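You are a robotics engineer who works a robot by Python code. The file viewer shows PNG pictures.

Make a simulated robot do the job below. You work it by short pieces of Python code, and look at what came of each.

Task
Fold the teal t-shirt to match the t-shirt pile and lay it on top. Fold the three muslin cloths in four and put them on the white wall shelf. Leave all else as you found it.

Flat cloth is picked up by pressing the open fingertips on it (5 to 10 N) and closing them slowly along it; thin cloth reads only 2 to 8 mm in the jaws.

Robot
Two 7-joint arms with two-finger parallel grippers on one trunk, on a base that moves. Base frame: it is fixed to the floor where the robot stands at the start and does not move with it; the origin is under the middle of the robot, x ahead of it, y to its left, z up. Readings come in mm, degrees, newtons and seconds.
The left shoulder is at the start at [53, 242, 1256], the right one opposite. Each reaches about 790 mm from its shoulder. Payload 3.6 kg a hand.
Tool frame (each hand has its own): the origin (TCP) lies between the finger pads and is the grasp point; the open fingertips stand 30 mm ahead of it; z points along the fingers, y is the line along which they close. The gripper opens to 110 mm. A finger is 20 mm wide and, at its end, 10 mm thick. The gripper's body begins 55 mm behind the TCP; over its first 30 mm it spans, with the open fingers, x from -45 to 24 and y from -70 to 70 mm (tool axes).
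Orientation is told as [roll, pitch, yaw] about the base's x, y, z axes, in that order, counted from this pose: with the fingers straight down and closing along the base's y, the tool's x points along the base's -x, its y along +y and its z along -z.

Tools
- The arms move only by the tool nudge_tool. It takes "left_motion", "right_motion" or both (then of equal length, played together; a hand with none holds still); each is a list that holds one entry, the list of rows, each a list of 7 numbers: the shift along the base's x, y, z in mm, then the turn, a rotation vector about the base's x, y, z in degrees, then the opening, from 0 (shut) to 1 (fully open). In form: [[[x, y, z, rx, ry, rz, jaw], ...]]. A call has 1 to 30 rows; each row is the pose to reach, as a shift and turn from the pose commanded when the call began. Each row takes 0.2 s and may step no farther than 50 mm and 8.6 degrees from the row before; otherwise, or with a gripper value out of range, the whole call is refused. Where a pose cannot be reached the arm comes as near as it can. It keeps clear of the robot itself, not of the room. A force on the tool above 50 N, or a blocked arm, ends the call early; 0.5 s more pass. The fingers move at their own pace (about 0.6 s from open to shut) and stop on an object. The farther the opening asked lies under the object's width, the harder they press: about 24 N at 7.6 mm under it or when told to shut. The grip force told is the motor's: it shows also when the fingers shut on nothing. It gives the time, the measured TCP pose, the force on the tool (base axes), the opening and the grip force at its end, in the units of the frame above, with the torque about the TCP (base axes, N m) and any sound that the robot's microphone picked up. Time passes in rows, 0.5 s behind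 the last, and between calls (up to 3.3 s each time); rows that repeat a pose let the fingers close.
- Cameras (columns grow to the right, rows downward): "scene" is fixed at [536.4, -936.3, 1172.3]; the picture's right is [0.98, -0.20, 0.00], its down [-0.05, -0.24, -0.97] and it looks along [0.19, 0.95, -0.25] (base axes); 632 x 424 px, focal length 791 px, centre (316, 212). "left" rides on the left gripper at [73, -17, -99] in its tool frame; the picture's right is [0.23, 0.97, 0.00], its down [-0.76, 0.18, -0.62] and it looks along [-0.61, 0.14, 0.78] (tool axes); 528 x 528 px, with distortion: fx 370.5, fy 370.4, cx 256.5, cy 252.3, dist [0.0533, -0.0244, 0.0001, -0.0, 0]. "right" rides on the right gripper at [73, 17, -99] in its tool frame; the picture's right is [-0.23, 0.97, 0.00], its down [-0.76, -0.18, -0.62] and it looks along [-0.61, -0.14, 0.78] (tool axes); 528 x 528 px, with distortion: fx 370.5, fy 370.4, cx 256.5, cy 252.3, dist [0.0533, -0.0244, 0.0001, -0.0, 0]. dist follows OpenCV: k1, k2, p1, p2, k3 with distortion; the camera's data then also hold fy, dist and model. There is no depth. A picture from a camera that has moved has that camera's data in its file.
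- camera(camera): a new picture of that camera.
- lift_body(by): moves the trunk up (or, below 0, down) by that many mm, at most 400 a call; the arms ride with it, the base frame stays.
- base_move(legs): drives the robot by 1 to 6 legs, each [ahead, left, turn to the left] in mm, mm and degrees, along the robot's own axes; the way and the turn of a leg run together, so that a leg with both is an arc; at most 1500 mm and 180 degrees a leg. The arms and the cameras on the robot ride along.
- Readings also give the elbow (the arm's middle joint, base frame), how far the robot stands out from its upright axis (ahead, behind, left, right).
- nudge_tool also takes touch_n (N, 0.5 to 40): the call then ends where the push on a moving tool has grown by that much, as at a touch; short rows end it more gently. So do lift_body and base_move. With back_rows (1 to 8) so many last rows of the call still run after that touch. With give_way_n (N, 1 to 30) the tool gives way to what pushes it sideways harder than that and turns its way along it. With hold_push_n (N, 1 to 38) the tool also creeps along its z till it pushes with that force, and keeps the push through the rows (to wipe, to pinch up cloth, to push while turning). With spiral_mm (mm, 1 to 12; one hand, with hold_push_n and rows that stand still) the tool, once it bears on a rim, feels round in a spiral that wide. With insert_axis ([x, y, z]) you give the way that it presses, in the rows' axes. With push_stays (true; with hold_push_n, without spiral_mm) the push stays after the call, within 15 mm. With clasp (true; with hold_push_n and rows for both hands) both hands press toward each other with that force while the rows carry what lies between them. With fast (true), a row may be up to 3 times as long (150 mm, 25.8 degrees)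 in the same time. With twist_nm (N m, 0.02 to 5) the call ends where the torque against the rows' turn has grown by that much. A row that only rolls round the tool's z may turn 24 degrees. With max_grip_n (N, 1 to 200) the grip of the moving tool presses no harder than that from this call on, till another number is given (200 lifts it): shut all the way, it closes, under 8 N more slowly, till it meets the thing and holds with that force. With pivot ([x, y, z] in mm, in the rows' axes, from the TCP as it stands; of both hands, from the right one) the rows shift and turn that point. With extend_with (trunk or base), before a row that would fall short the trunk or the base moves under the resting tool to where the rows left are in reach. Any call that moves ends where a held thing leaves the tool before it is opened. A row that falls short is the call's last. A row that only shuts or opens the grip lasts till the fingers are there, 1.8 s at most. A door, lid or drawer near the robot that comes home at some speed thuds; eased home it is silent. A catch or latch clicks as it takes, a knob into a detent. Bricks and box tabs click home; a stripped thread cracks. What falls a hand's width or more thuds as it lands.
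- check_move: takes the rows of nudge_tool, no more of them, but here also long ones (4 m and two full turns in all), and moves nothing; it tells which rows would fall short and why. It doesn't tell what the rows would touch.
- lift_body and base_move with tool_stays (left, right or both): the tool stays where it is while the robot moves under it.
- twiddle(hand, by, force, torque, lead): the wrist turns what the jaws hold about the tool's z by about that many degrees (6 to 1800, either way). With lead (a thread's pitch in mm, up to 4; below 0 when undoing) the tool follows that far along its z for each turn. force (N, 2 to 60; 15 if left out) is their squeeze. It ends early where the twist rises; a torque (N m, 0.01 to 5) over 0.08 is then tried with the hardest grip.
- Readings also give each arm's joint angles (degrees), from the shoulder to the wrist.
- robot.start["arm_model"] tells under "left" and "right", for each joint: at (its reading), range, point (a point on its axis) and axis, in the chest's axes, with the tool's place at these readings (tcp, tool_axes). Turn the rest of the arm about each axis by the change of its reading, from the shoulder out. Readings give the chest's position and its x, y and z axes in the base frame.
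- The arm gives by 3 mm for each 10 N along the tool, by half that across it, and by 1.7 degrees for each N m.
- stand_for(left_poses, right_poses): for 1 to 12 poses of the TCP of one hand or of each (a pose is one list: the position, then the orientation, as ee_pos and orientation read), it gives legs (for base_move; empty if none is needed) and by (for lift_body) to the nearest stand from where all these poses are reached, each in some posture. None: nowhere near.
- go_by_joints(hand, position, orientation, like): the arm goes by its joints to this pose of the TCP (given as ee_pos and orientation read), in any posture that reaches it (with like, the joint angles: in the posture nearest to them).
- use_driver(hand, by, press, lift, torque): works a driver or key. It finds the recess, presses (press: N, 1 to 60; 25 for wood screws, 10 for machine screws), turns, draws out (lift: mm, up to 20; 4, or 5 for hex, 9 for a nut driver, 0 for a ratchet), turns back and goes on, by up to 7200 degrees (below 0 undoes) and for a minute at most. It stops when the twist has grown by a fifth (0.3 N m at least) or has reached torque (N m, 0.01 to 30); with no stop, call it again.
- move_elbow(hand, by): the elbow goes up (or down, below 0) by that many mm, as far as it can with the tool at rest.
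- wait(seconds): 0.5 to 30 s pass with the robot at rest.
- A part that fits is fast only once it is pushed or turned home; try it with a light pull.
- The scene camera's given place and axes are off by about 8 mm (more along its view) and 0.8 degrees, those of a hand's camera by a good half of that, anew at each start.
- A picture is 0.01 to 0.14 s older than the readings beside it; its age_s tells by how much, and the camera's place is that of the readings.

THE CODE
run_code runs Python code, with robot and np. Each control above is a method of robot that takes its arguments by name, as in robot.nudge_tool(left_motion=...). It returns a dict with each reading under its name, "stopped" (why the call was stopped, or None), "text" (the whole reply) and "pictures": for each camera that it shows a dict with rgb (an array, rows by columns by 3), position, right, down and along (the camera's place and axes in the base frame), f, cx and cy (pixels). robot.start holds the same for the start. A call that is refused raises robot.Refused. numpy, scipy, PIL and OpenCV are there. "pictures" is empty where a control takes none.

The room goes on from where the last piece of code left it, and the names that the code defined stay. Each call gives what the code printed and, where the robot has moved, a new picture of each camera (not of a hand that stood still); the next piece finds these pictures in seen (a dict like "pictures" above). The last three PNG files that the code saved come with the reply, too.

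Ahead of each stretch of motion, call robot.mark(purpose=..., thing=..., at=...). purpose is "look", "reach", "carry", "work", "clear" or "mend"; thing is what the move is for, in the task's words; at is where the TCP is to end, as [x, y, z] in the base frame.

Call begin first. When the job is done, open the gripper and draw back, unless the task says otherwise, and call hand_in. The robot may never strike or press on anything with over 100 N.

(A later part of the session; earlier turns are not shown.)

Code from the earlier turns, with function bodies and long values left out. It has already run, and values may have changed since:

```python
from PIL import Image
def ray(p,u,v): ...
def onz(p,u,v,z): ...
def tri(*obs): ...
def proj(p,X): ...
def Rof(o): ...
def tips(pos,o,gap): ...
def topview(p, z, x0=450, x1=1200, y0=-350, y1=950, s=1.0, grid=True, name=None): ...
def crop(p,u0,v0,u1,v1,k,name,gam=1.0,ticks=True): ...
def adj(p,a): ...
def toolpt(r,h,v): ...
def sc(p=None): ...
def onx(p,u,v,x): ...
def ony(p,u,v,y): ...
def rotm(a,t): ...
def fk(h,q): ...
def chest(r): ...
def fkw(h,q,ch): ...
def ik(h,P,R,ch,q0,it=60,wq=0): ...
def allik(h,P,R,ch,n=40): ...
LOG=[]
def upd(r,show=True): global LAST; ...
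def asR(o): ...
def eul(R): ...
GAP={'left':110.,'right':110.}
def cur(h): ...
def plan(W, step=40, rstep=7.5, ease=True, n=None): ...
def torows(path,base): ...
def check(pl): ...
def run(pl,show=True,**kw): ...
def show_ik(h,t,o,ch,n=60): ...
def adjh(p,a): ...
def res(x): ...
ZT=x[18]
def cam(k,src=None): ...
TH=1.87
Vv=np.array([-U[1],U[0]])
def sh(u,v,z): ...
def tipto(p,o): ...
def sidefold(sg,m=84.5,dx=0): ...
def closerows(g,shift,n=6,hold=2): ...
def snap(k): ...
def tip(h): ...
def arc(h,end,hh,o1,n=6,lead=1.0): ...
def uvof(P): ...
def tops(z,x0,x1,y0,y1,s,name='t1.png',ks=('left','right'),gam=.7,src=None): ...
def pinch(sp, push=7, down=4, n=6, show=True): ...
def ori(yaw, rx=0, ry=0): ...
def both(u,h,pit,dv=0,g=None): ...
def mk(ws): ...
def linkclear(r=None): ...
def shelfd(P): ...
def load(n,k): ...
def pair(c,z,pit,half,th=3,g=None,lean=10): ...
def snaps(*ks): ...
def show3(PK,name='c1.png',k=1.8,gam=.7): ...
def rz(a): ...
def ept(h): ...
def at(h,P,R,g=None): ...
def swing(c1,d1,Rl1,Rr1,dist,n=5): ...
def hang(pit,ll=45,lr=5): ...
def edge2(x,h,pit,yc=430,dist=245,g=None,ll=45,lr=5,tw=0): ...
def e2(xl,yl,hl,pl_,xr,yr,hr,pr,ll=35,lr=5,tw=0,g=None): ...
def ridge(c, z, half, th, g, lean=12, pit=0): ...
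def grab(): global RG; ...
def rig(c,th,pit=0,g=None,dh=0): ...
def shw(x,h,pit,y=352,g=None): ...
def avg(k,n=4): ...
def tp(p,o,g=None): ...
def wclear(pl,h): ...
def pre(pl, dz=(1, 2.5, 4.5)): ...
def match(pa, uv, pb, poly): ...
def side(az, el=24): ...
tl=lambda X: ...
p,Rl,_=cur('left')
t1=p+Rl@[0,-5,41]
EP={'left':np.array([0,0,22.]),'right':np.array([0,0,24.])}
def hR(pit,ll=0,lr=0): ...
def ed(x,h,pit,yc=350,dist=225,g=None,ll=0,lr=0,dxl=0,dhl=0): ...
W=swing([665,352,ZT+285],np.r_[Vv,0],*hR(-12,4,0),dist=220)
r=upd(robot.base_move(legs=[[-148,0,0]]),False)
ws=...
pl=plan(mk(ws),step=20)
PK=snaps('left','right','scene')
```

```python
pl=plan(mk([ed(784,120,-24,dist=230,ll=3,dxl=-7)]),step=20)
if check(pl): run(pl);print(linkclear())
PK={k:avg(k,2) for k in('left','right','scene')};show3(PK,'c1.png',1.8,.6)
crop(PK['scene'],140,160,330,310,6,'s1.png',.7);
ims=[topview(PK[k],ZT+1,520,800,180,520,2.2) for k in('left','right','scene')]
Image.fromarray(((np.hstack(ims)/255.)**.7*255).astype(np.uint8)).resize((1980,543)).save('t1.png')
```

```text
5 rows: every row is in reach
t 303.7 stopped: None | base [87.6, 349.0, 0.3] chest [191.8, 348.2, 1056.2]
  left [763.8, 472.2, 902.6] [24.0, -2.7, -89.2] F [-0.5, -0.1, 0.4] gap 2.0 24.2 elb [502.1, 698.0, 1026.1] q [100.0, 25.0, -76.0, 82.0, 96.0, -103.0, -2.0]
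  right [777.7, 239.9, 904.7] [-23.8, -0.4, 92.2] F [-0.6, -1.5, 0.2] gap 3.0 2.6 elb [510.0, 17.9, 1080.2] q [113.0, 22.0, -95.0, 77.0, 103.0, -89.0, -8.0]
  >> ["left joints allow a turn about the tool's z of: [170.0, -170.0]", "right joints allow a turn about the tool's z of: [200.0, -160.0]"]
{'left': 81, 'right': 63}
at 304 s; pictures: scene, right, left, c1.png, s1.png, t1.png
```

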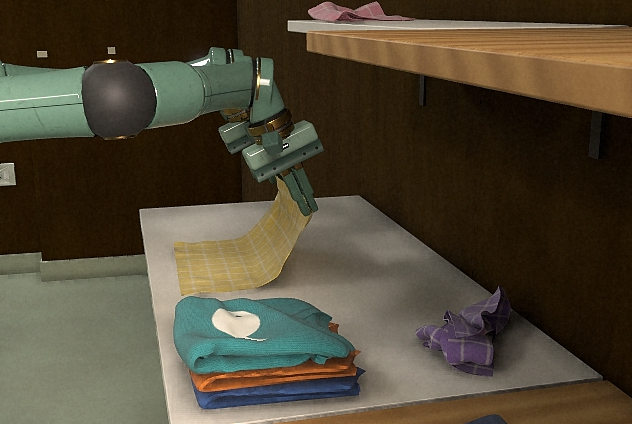

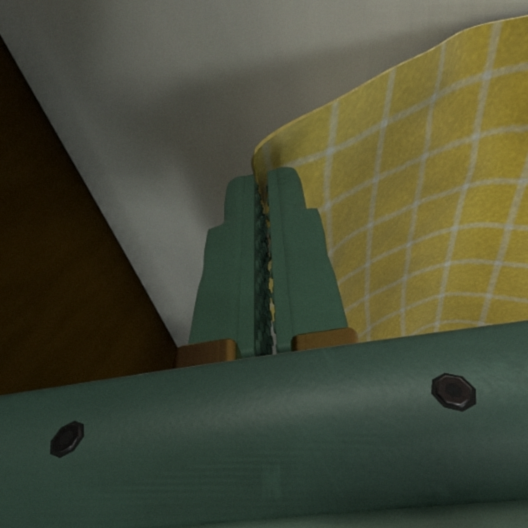

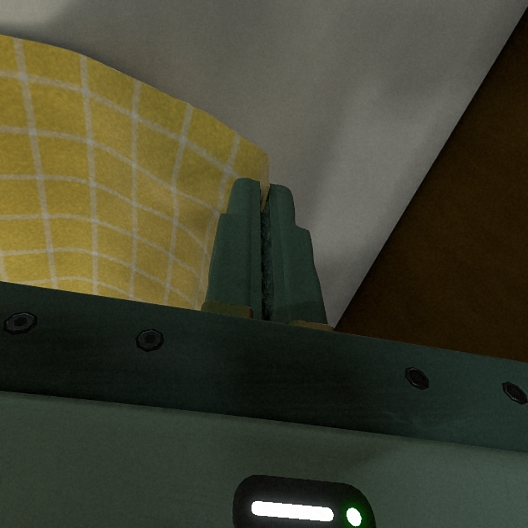

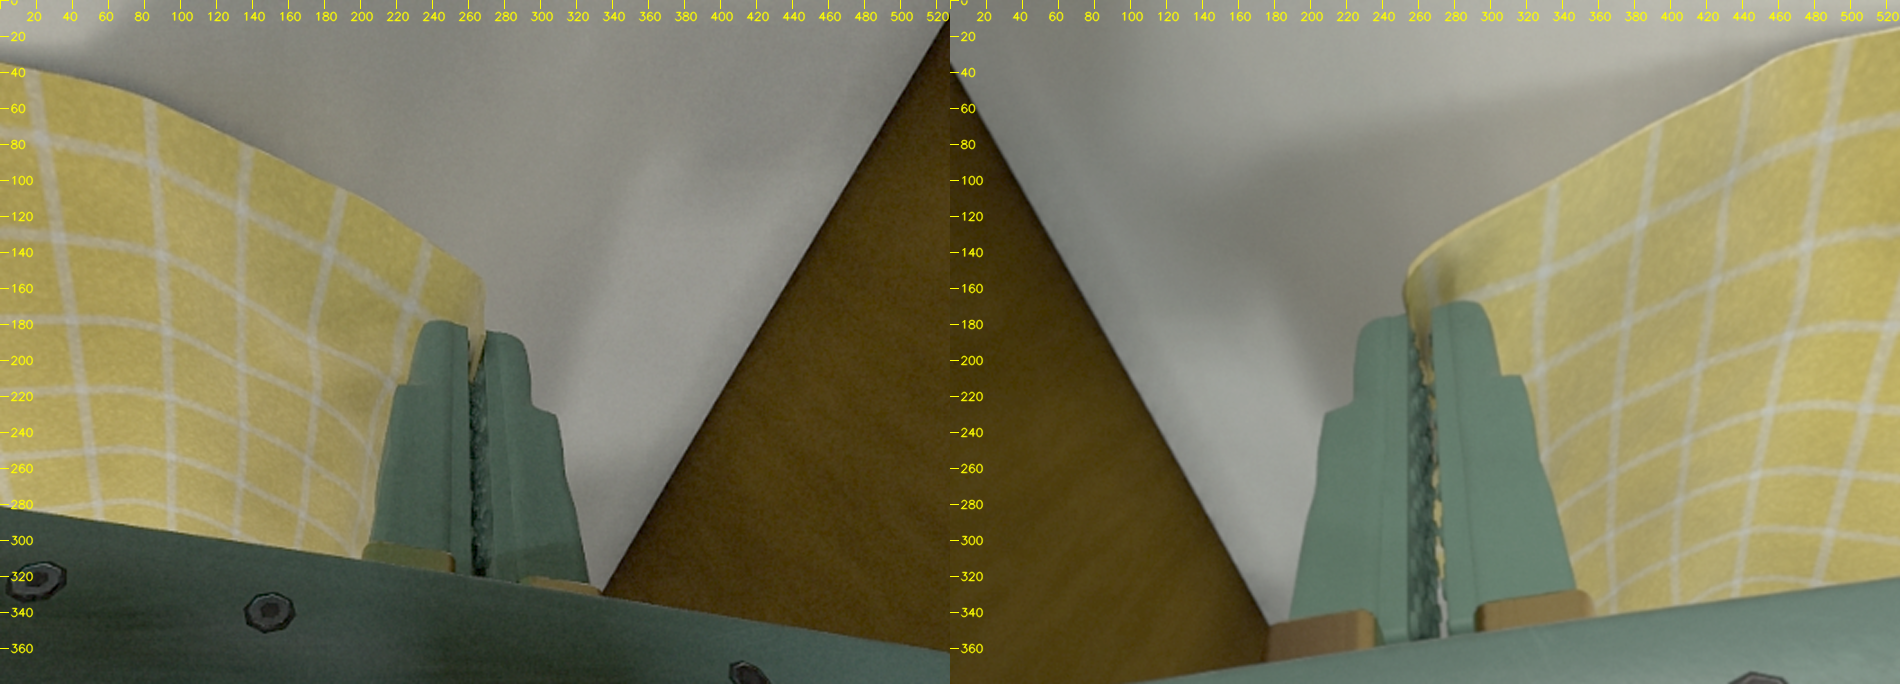

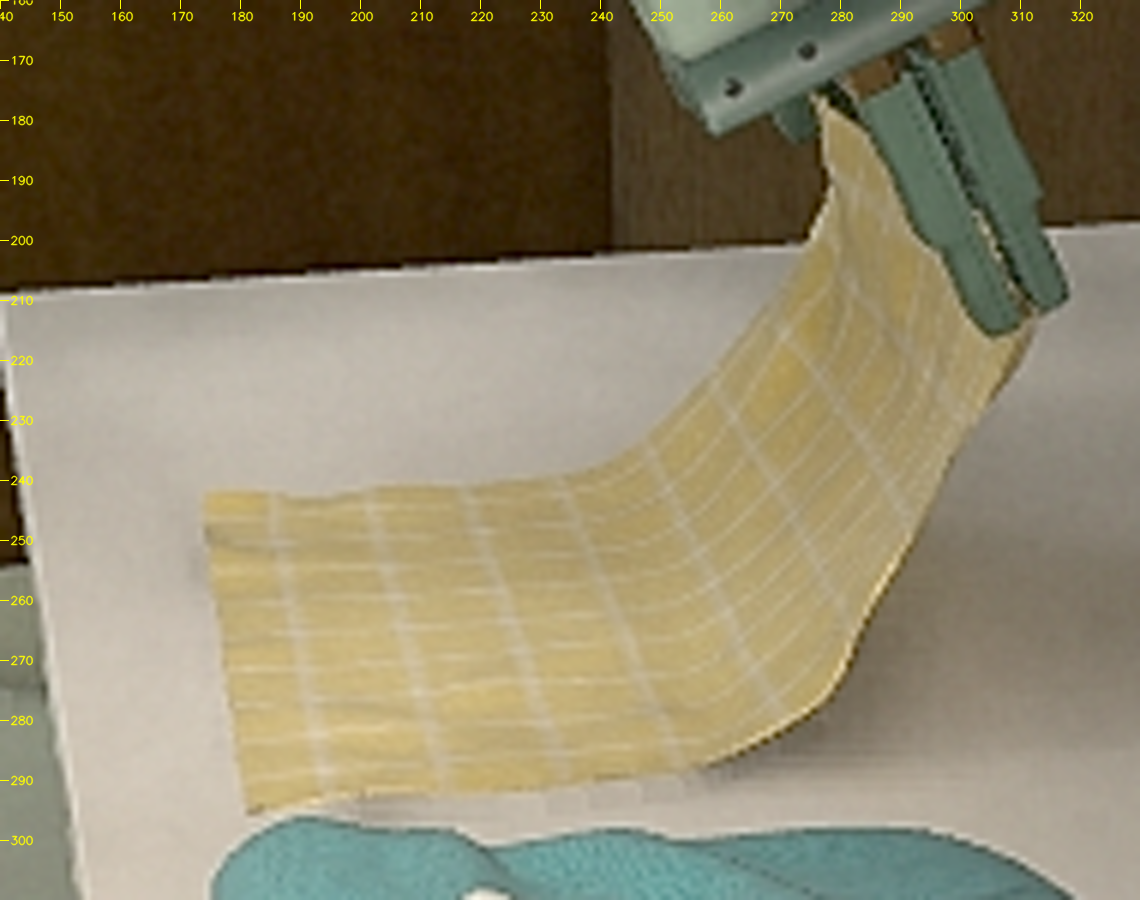

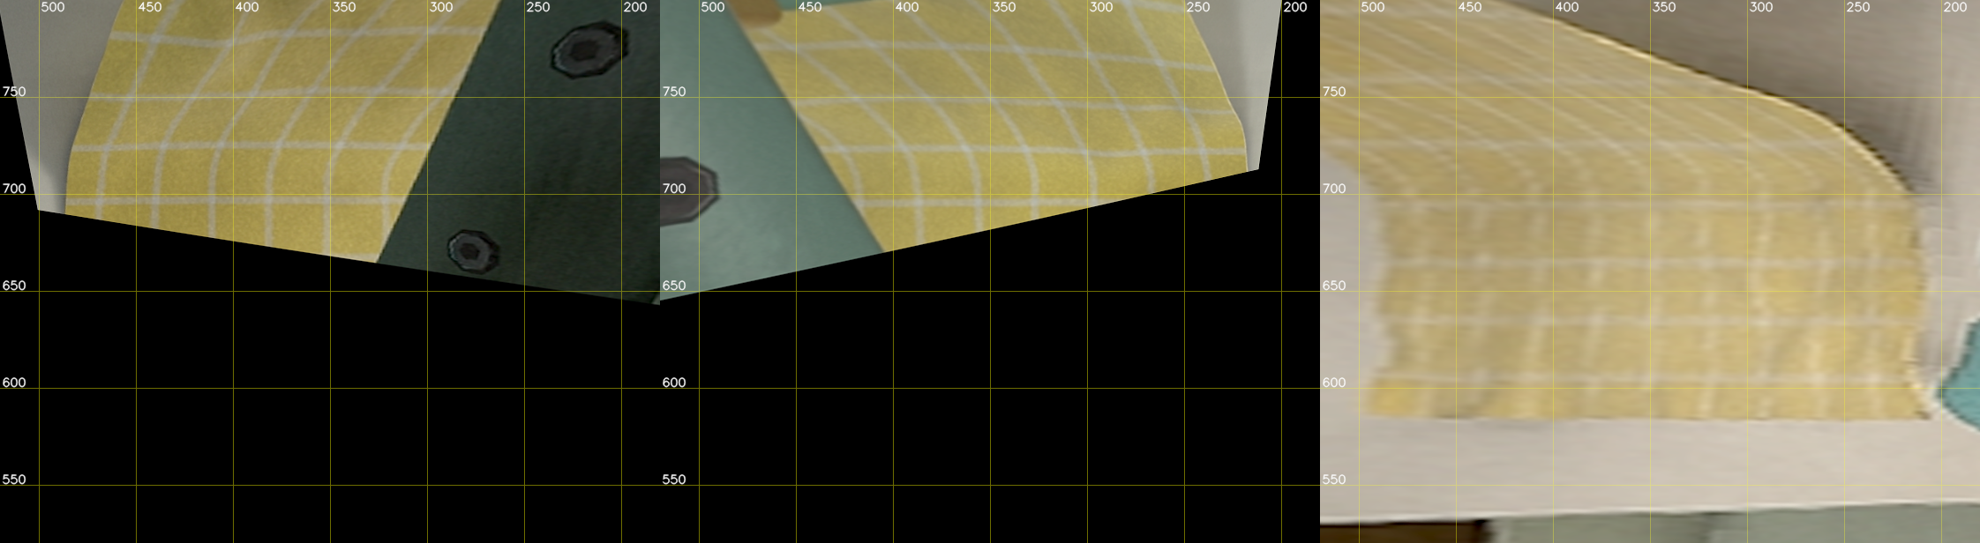

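```python
def e3(xl,xr,h,pit,yl=472,yr=242,g=None,ll=3,lr=0):
    Rl,Rr=ori(-90,-ll,pit),ori(90,lr,pit);return at('left',[xl,yl,ZT+h],Rl,g),at('right',[xr,yr,ZT+h],Rr,g)
robot.mark(purpose='work',thing='yellow muslin cloth',at=[588,472,798])
ws=[e3(735,740,110,-32),e3(690,695,85,-40),e3(648,653,51,-46),e3(614,619,26,-50)]
pl=plan(mk(ws),step=19)
if check(pl): run(pl)
PK={k:avg(k,2) for k in('left','right','scene')};show3(PK,'c1.png',1.8,.6)
crop(PK['scene'],130,190,290,310,7,'s1.png',.7);
ims=[topview(PK[k],ZT+1,540,760,190,510,3) for k in('left','right')]
Image.fromarray(((np.hstack(ims)/255.)**.7*255).astype(np.uint8)).save('t1.png');print(tip('left'),tip('right'))
```

```text
13 rows: every row is in reach
t 307.1 stopped: None | base [87.7, 349.0, 0.3] chest [191.3, 348.3, 1056.8]
  left [597.6, 473.2, 803.4] [50.2, -1.8, -92.5] F [-0.3, 0.3, 0.4] gap 2.0 23.4 elb [430.9, 772.0, 926.9] q [77.0, 41.0, -88.0, 133.0, 47.0, -108.0, 34.0]
  right [600.4, 243.0, 805.0] [-50.0, 0.3, 89.8] F [-0.6, -1.3, -0.2] gap 3.0 2.5 elb [492.1, -28.1, 1016.9] q [102.0, 31.0, -113.0, 130.0, 57.0, -110.0, 56.0]
  >> ["left joints allow a turn about the tool's z of: [250.0, -220.0]", "right joints allow a turn about the tool's z of: [210.0, -250.0]"]
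[620.60025786 471.59202246 784.20618468] [623.38084084 242.81881241 785.71663604]
at 307 s; pictures: scene, right, left, c1.png, s1.png, t1.png
```

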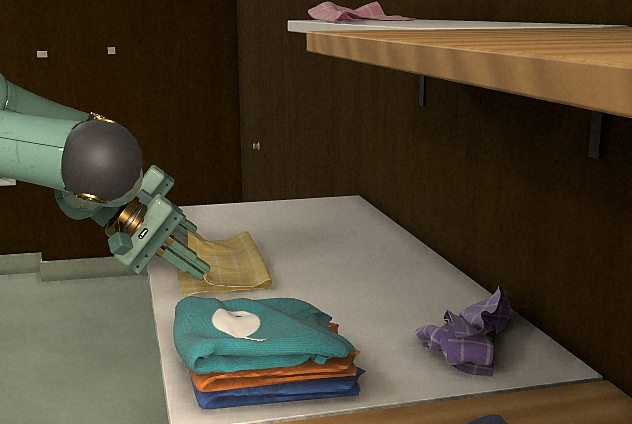

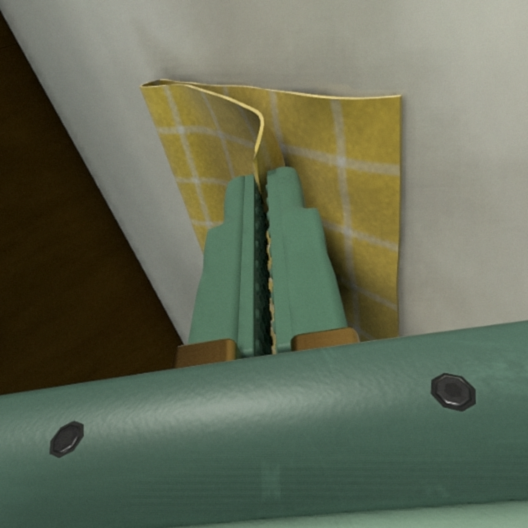

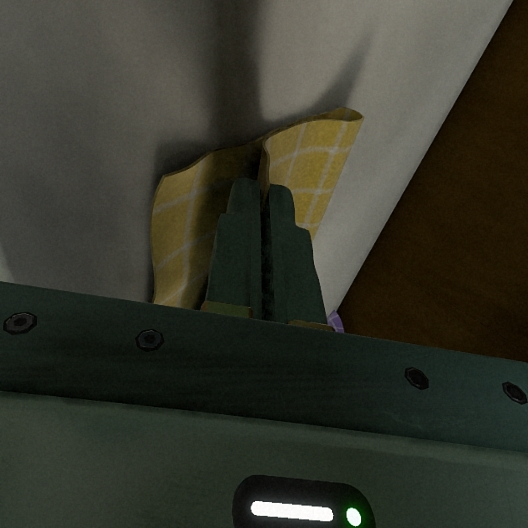

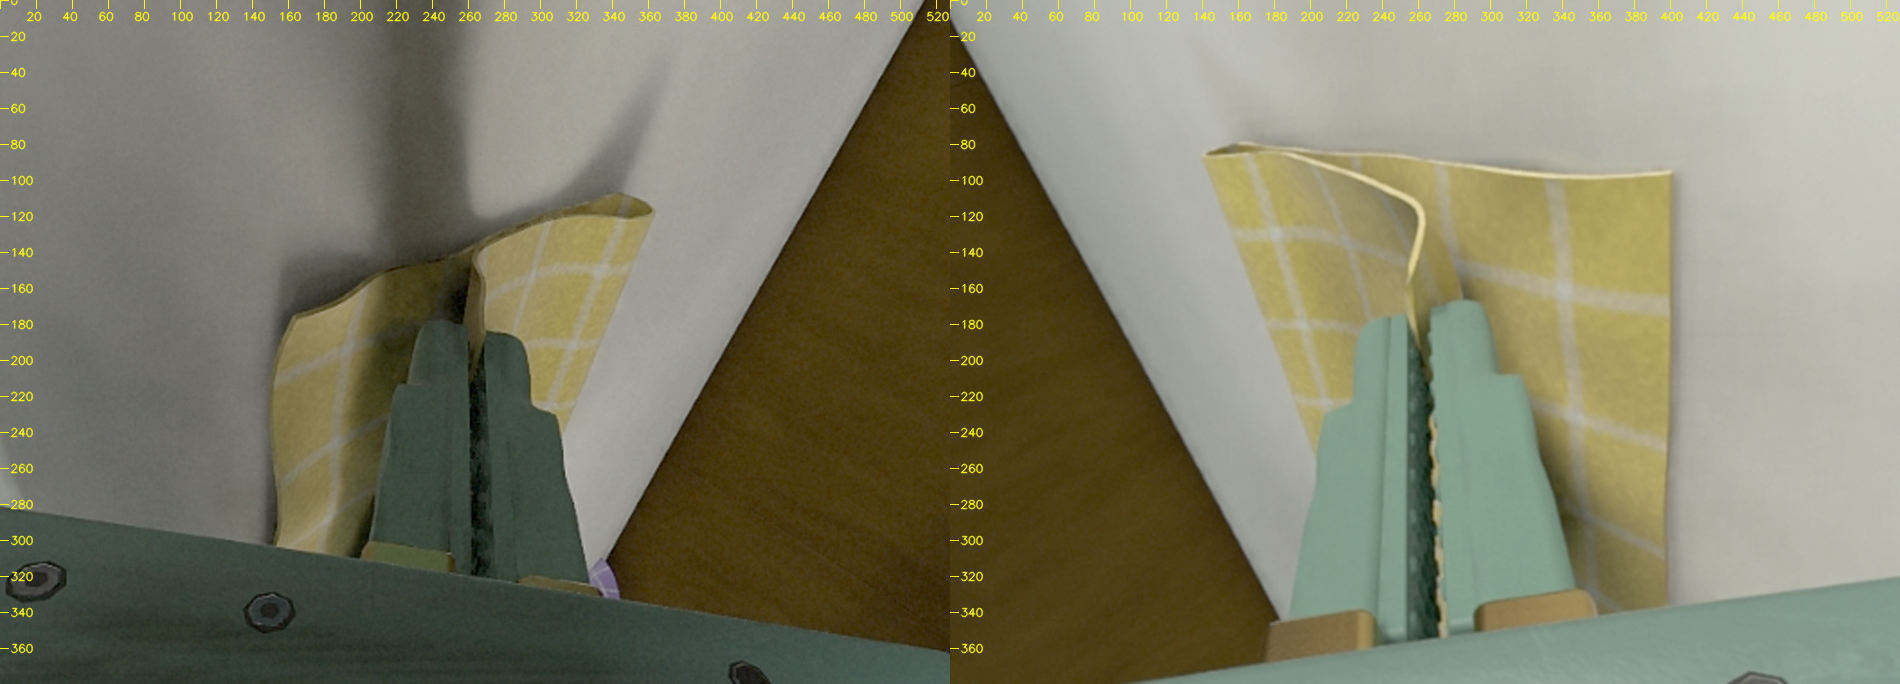

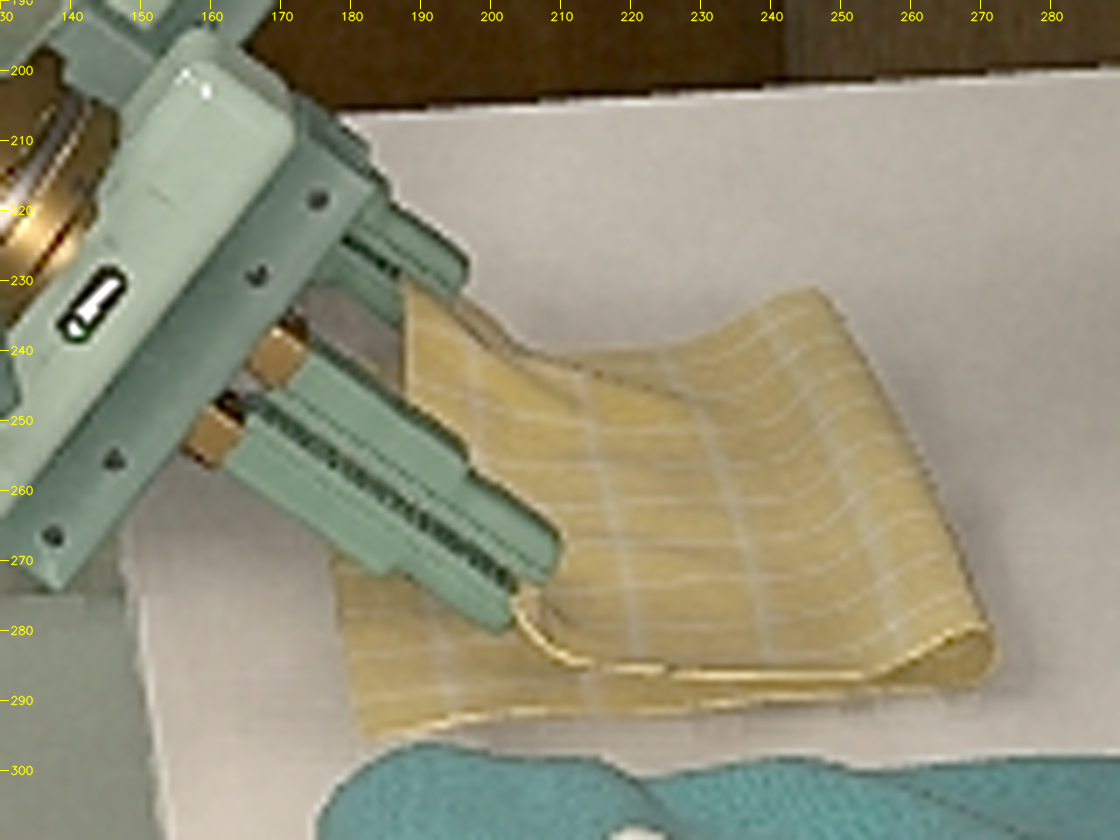

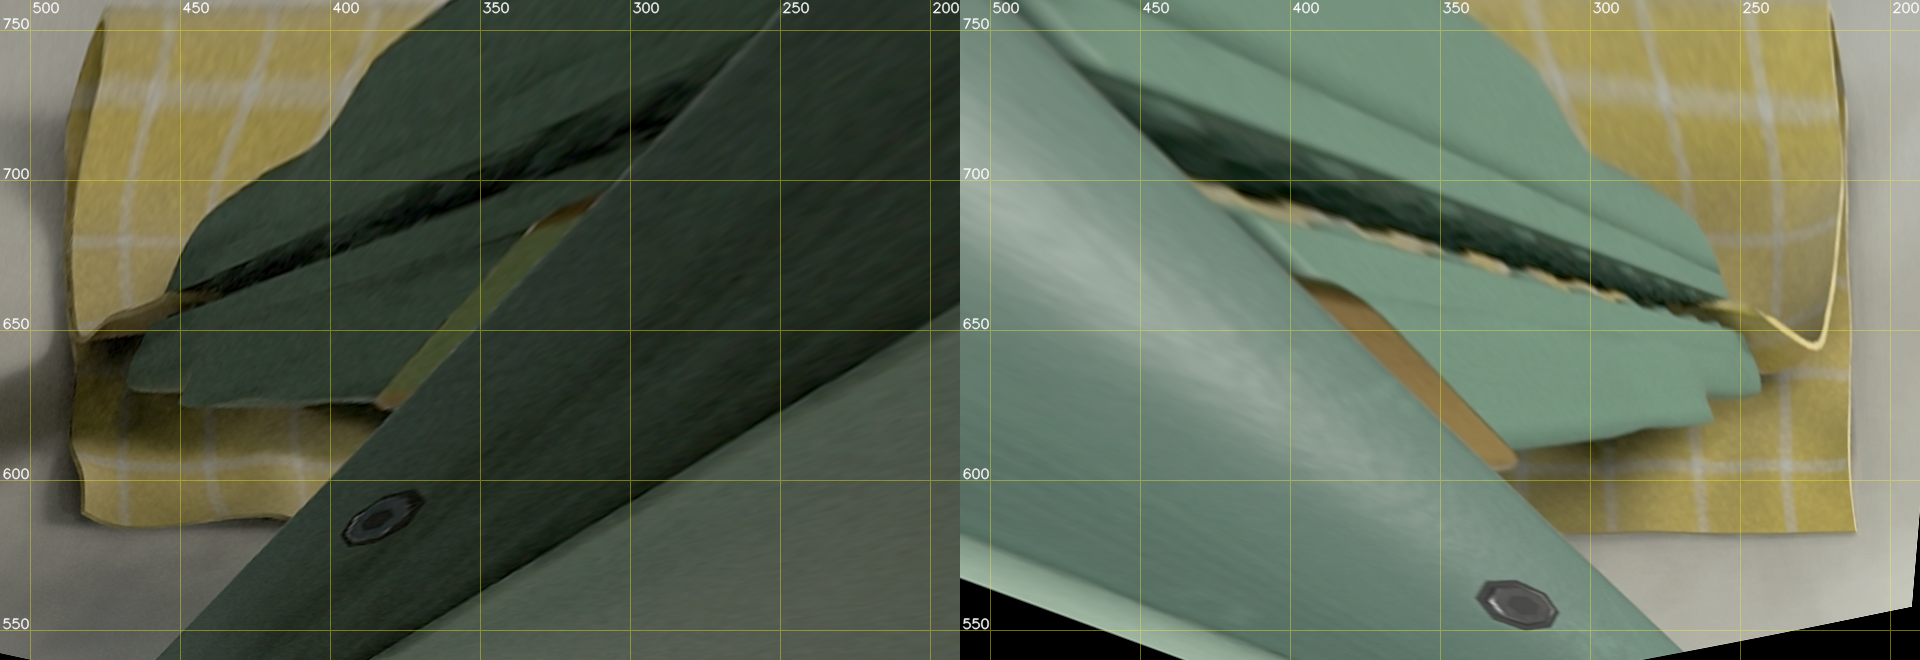

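```python
pl=plan(mk([e3(605,610,21,-50,yl=472,yr=239)]),n=2,ease=False)
p2={h:[(v[-1][0],v[-1][1],15)]*3 for h,v in pl.items()}
run({h:pl[h]+p2[h] for h in pl},False)
robot.mark(purpose='clear',thing='yellow muslin cloth',at=[580,470,890])
ws=[e3(595,600,30,-49,yl=472,yr=239,g=16),e3(583,586,46,-45,yl=471,yr=240,g=22),(tp([610,455,865],ori(-112,-5,-20),36),tp([585,252,860],ori(70,4,-24),36))]
pl=plan(mk(ws),step=22)
if check(pl): run(pl)
PK={k:avg(k,2) for k in('left','right','scene')};show3(PK,'c1.png',1.8,.6)
crop(PK['scene'],150,210,290,310,8,'s1.png',.7);
ims=[topview(PK[k],ZT+3,540,760,190,510,3) for k in('left','right')]
Image.fromarray(((np.hstack(ims)/255.)**.7*255).astype(np.uint8)).save('t1.png')
```

```text
8 rows: every row is in reach
t 310.4 stopped: None | base [87.6, 349.0, 0.3] chest [191.7, 348.4, 1055.9]
  left [600.1, 457.2, 893.2] [20.1, 3.0, -112.4] F [0.1, 0.2, 0.3] gap 35.0 0.1 elb [475.9, 750.1, 1012.9] q [97.0, 36.0, -75.0, 121.0, 108.0, -116.0, 7.0]
  right [572.7, 249.4, 887.4] [-21.7, -11.6, 72.9] F [-0.8, -1.2, -0.4] gap 35.0 0.1 elb [480.0, -51.9, 1084.0] q [115.0, 36.0, -96.0, 129.0, 100.0, -99.0, 55.0]
  >> ["left joints allow a turn about the tool's z of: [200.0, -170.0]", "right joints allow a turn about the tool's z of: [120.0, -230.0]"]
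at 310 s; pictures: scene, right, left, c1.png, s1.png, t1.png
```

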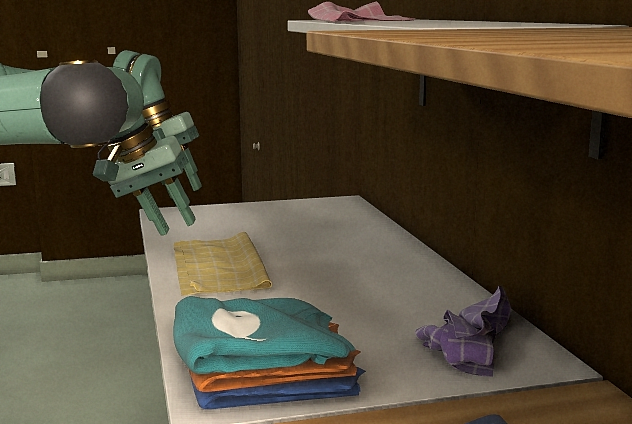

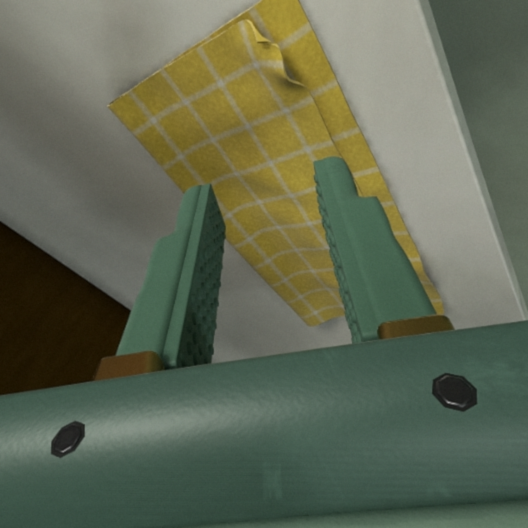

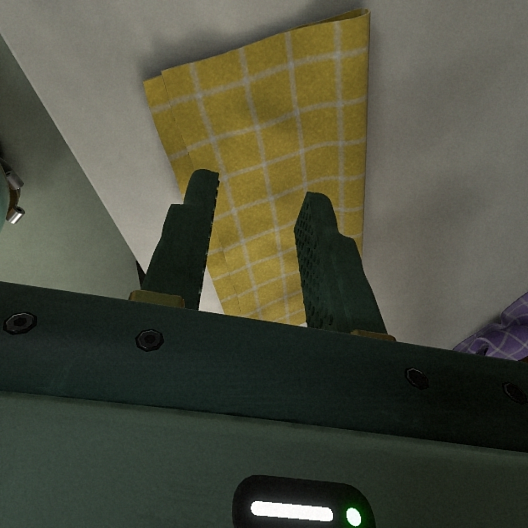

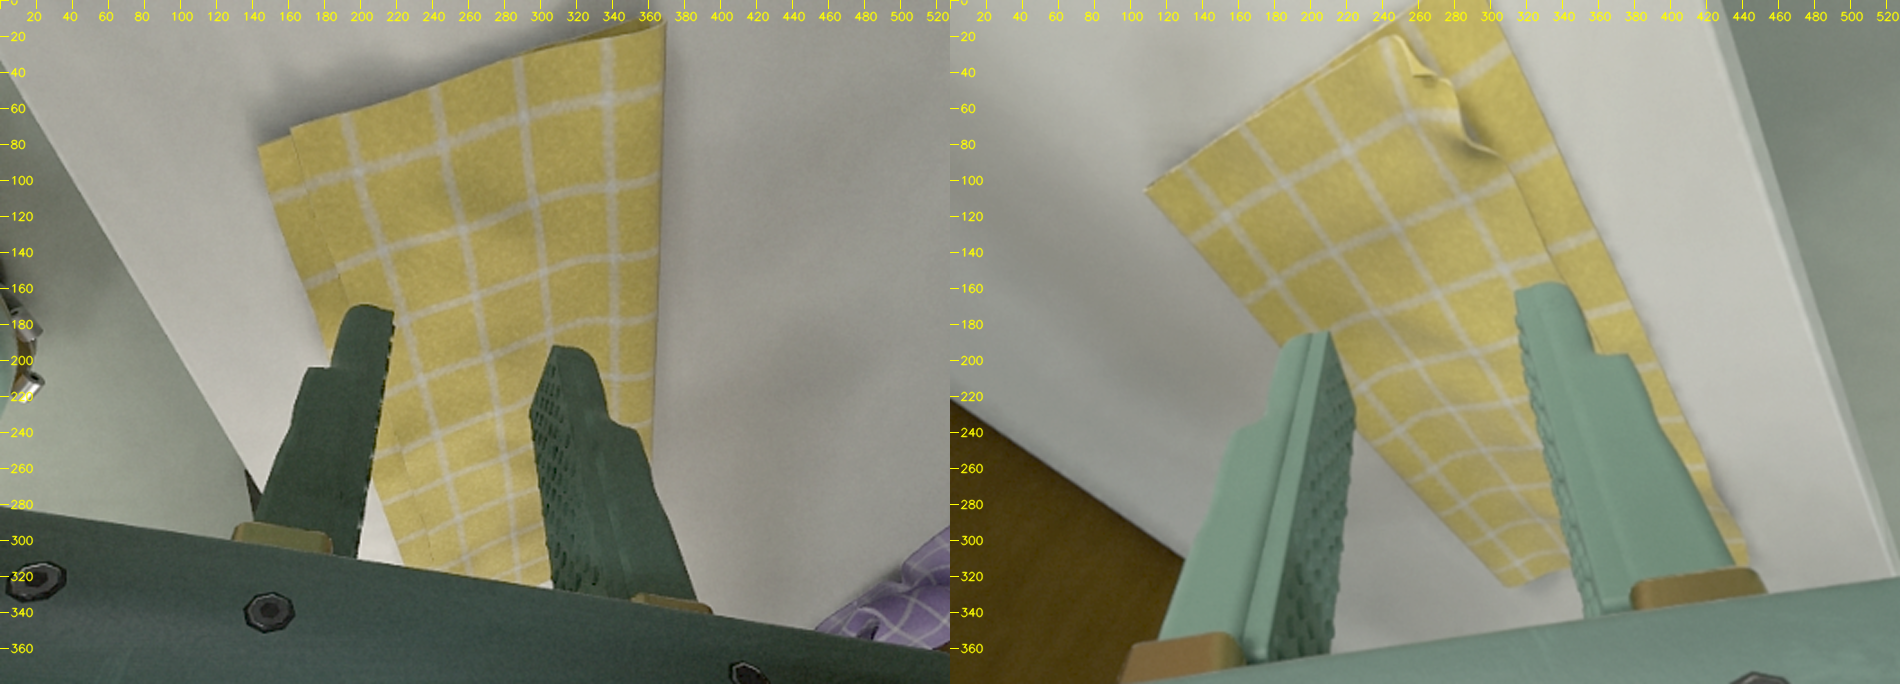

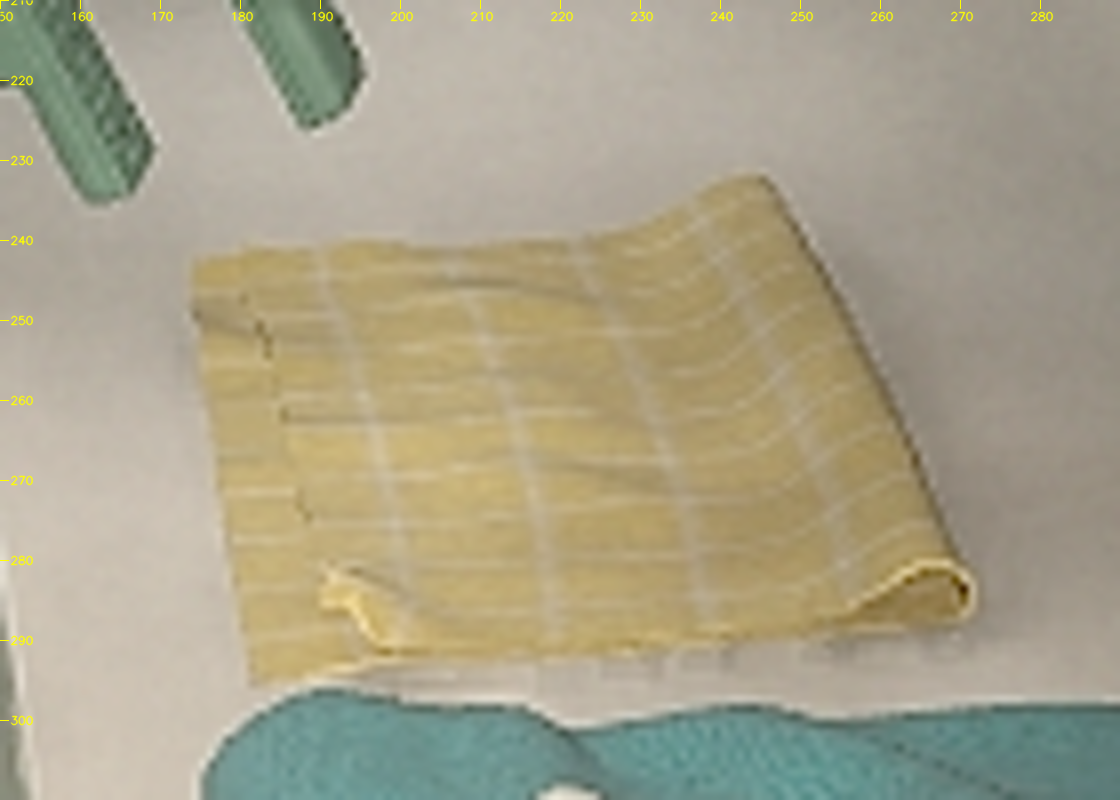

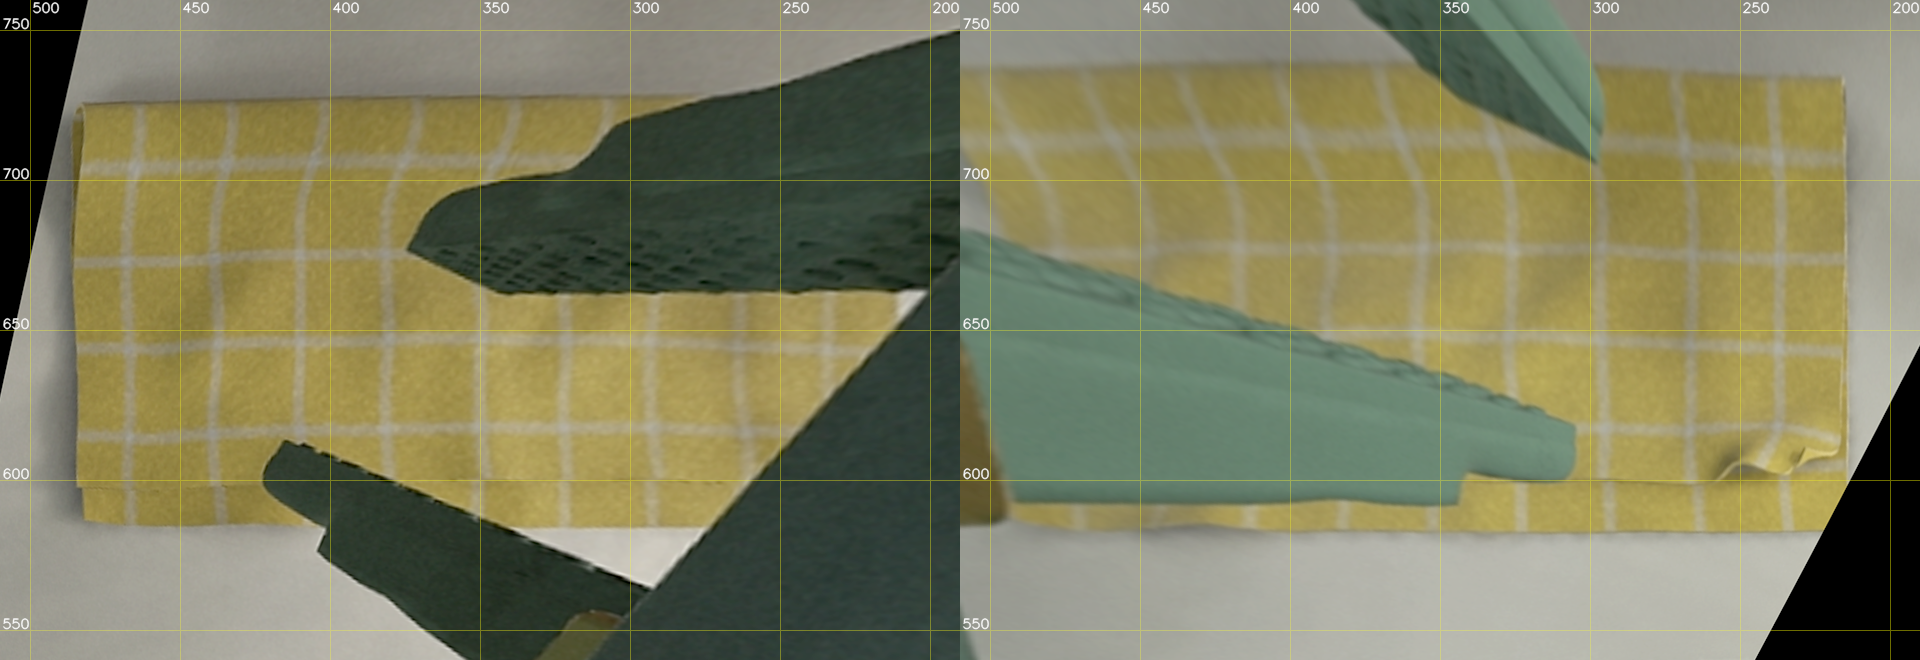

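```python
c=np.array([662,350.5]);th=0.3
w=ridge(c,ZT+17,46,th,38,lean=10);w0=ridge(c,ZT+50,53,th,38,lean=11)
robot.mark(purpose='reach',thing='yellow muslin cloth',at=[float(v) for v in w[0][0]])
pl=plan(mk([(tp([690,420,862],ori(-150,-2,0),38),tp([590,300,845],ori(32,0,-16),38)),w0,w]))
if check(pl): run(pl);print(linkclear())
PK={k:avg(k,2) for k in('left','right')}
show3(PK,'c1.png',1.8)
ims=[topview(PK[k],ZT+3,560,780,240,460,3.6) for k in('left','right')]
Image.fromarray(((np.hstack(ims)/255.)**.7*255).astype(np.uint8)).save('t1.png')
print(tip('left'),tip('right'))
```

```text
13 rows: every row is in reach
t 313.5 stopped: None | base [87.6, 349.0, 0.3] chest [191.7, 348.2, 1056.0]
  left [713.2, 351.5, 808.7] [0.1, -10.1, -179.5] F [0.0, -0.3, 0.4] gap 38.0 0.1 elb [507.9, 517.0, 993.2] q [94.0, -9.0, -66.0, 35.0, 112.0, -126.0, -94.0]
  right [611.2, 350.4, 808.4] [0.0, -10.3, 0.5] F [-0.2, -1.0, 0.0] gap 38.0 0.1 elb [523.0, 75.1, 1067.0] q [111.0, 11.0, -105.0, 97.0, 108.0, -89.0, 113.0]
  >> ["left joints allow a turn about the tool's z of: [80.0, -280.0]", "right joints allow a turn about the tool's z of: [60.0, -290.0]"]
{'left': 101, 'right': 209}
[707.93966347 351.40173189 779.16494959] [616.56386221 350.44680972 778.88344886]
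at 313 s; pictures: scene, right, left, c1.png, t1.png
```

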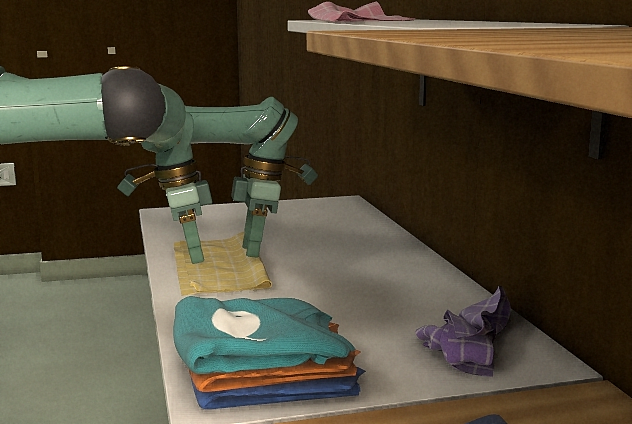

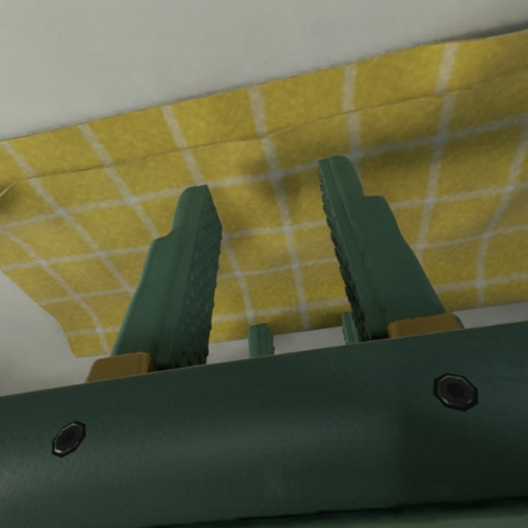

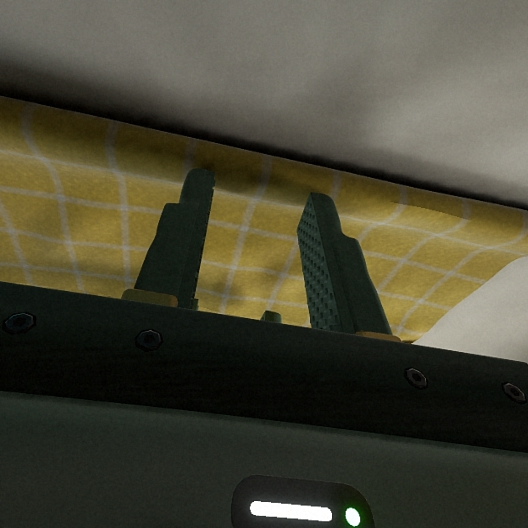

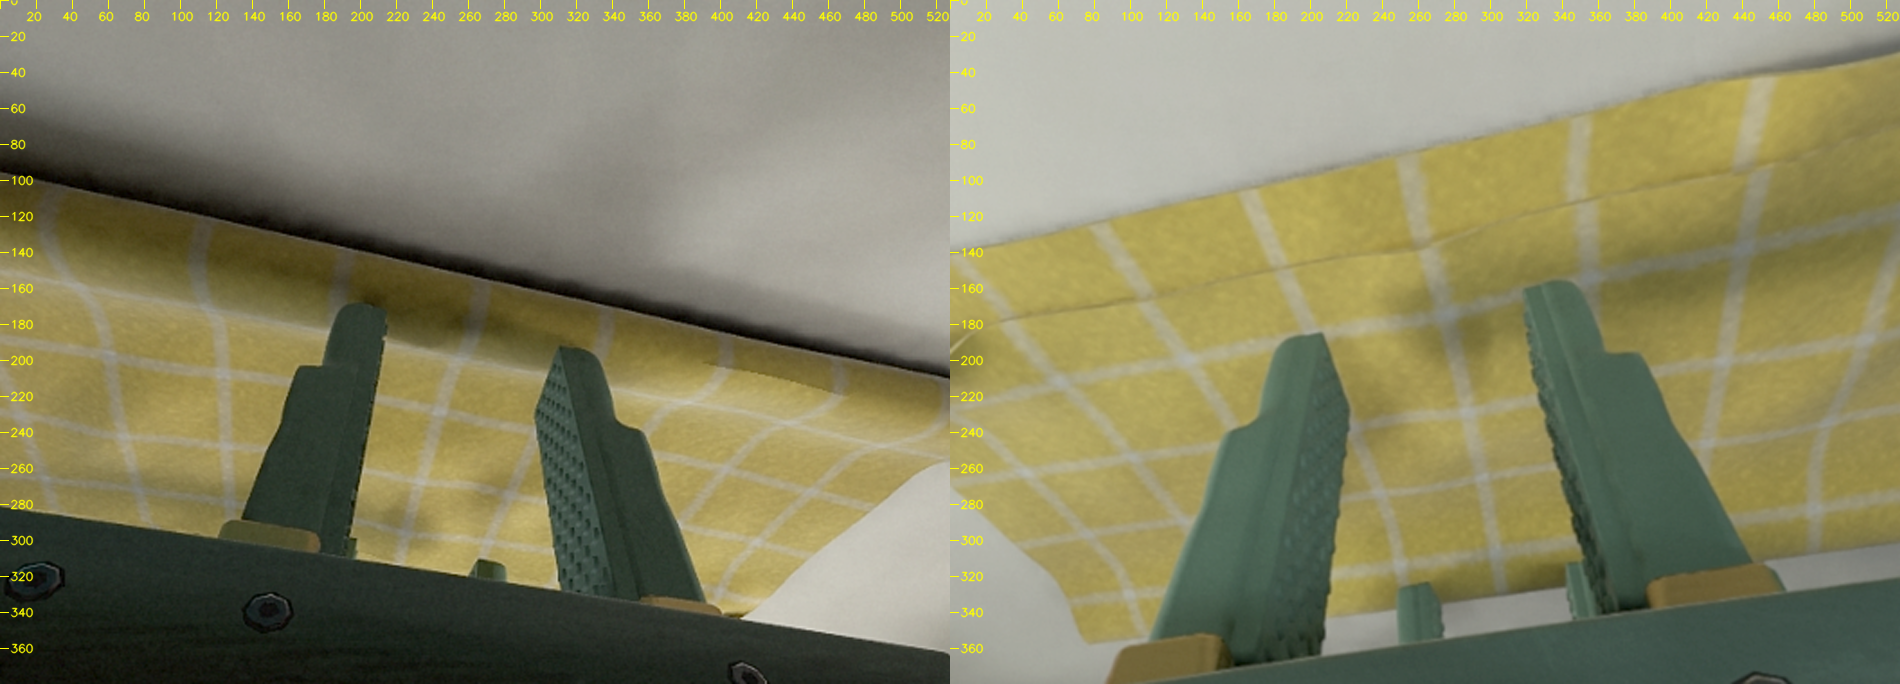

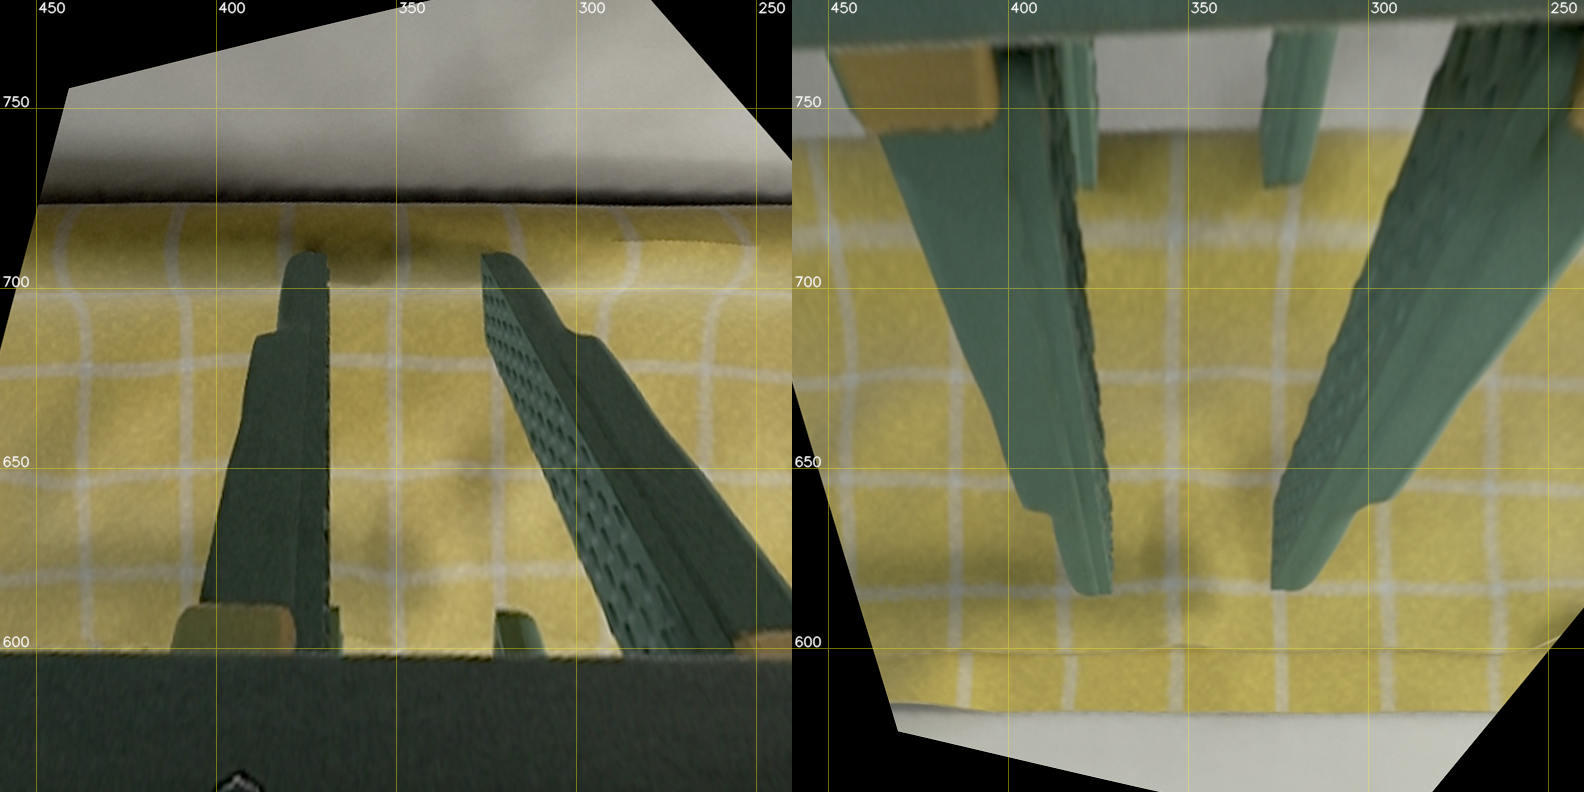

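```python
def pinch2(sp,push=7,down=4,n=5,gend=8.5):
    mo={h+'_motion':[[[*map(float,np.array(v[1],float)*min(1,i/2)),-down*min(1,i/2),0,0,0,float(GAP[h]/110)] for i in range(1,6)]] for h,v in sp.items()}
    r=upd(robot.nudge_tool(**mo,hold_push_n=push),False)
    print('press',{h:(r[h+'_ee_pos'],r[h+'_force']) for h in sp})
    if min(abs(np.dot(r[h+'_force'],cur(h)[1][:,2])) for h in sp)<3.5:
        r=upd(robot.nudge_tool(**{h+'_motion':[[[0,0,0,0,0,0,float(GAP[h]/110)]]*4] for h in sp},hold_push_n=push),False)
        print('press2',{h:(r[h+'_ee_pos'],r[h+'_force']) for h in sp})
    mo={}
    for h,v in sp.items():
        s=np.array(v[0],float);g=GAP[h];k=(g-gend)/(g-3)
        mo[h+'_motion']=[[[*map(float,s*k*i/n),0,0,0,0,float((g+(gend-g)*i/n)/110)] for i in range(1,n+1)]]
    r=upd(robot.nudge_tool(**mo,hold_push_n=push),False);print('closing',r['time_s'],{h:(r[h+'_finger_gap'],r[h+'_finger_force']) for h in sp})
    for h in sp: GAP[h]=0
    r=upd(robot.nudge_tool(**{h+'_motion':[[[0,0,z,0,0,0,0] for z in(0,1,2.5,4)]] for h in sp}));return r
robot.mark(purpose='work',thing='yellow muslin cloth',at=[713,349,795])
r=pinch2({'left':((0,0),(0,-2.5)),'right':((0,0),(0,1.8))},push=7,down=11)
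PK={k:avg(k,2) for k in('left','right','scene')};show3(PK,'c1.png',1.8)
crop(PK['scene'],150,210,290,310,8,'s1.png',.8);
```

```text
press {'left': ([711.8, 348.2, 794.7], [-0.2, 0.0, 6.2]), 'right': ([611.9, 352.1, 798.1], [0.6, -2.2, 9.0])}
closing 317.1 {'left': (8.2, 2.5), 'right': (8.2, 2.1)}
t 319.2 stopped: None | base [87.7, 349.0, 0.3] chest [191.9, 348.1, 1055.8]
  left [712.1, 348.3, 795.5] [0.4, -9.9, -179.5] F [0.1, -0.5, 0.9] gap 2.8 15.1 elb [506.1, 515.0, 986.3] q [92.0, -9.0, -66.0, 34.0, 110.0, -124.0, -96.0]
  right [611.8, 352.5, 799.3] [-0.1, -10.4, 0.3] F [-0.1, -1.3, 0.2] gap 2.5 24.0 elb [523.7, 78.0, 1061.1] q [110.0, 11.0, -106.0, 96.0, 107.0, -88.0, 114.0]
  >> ["left joints allow a turn about the tool's z of: [70.0, -280.0]", "right joints allow a turn about the tool's z of: [60.0, -290.0]"]
at 319 s; pictures: scene, right, left, c1.png, s1.png
```

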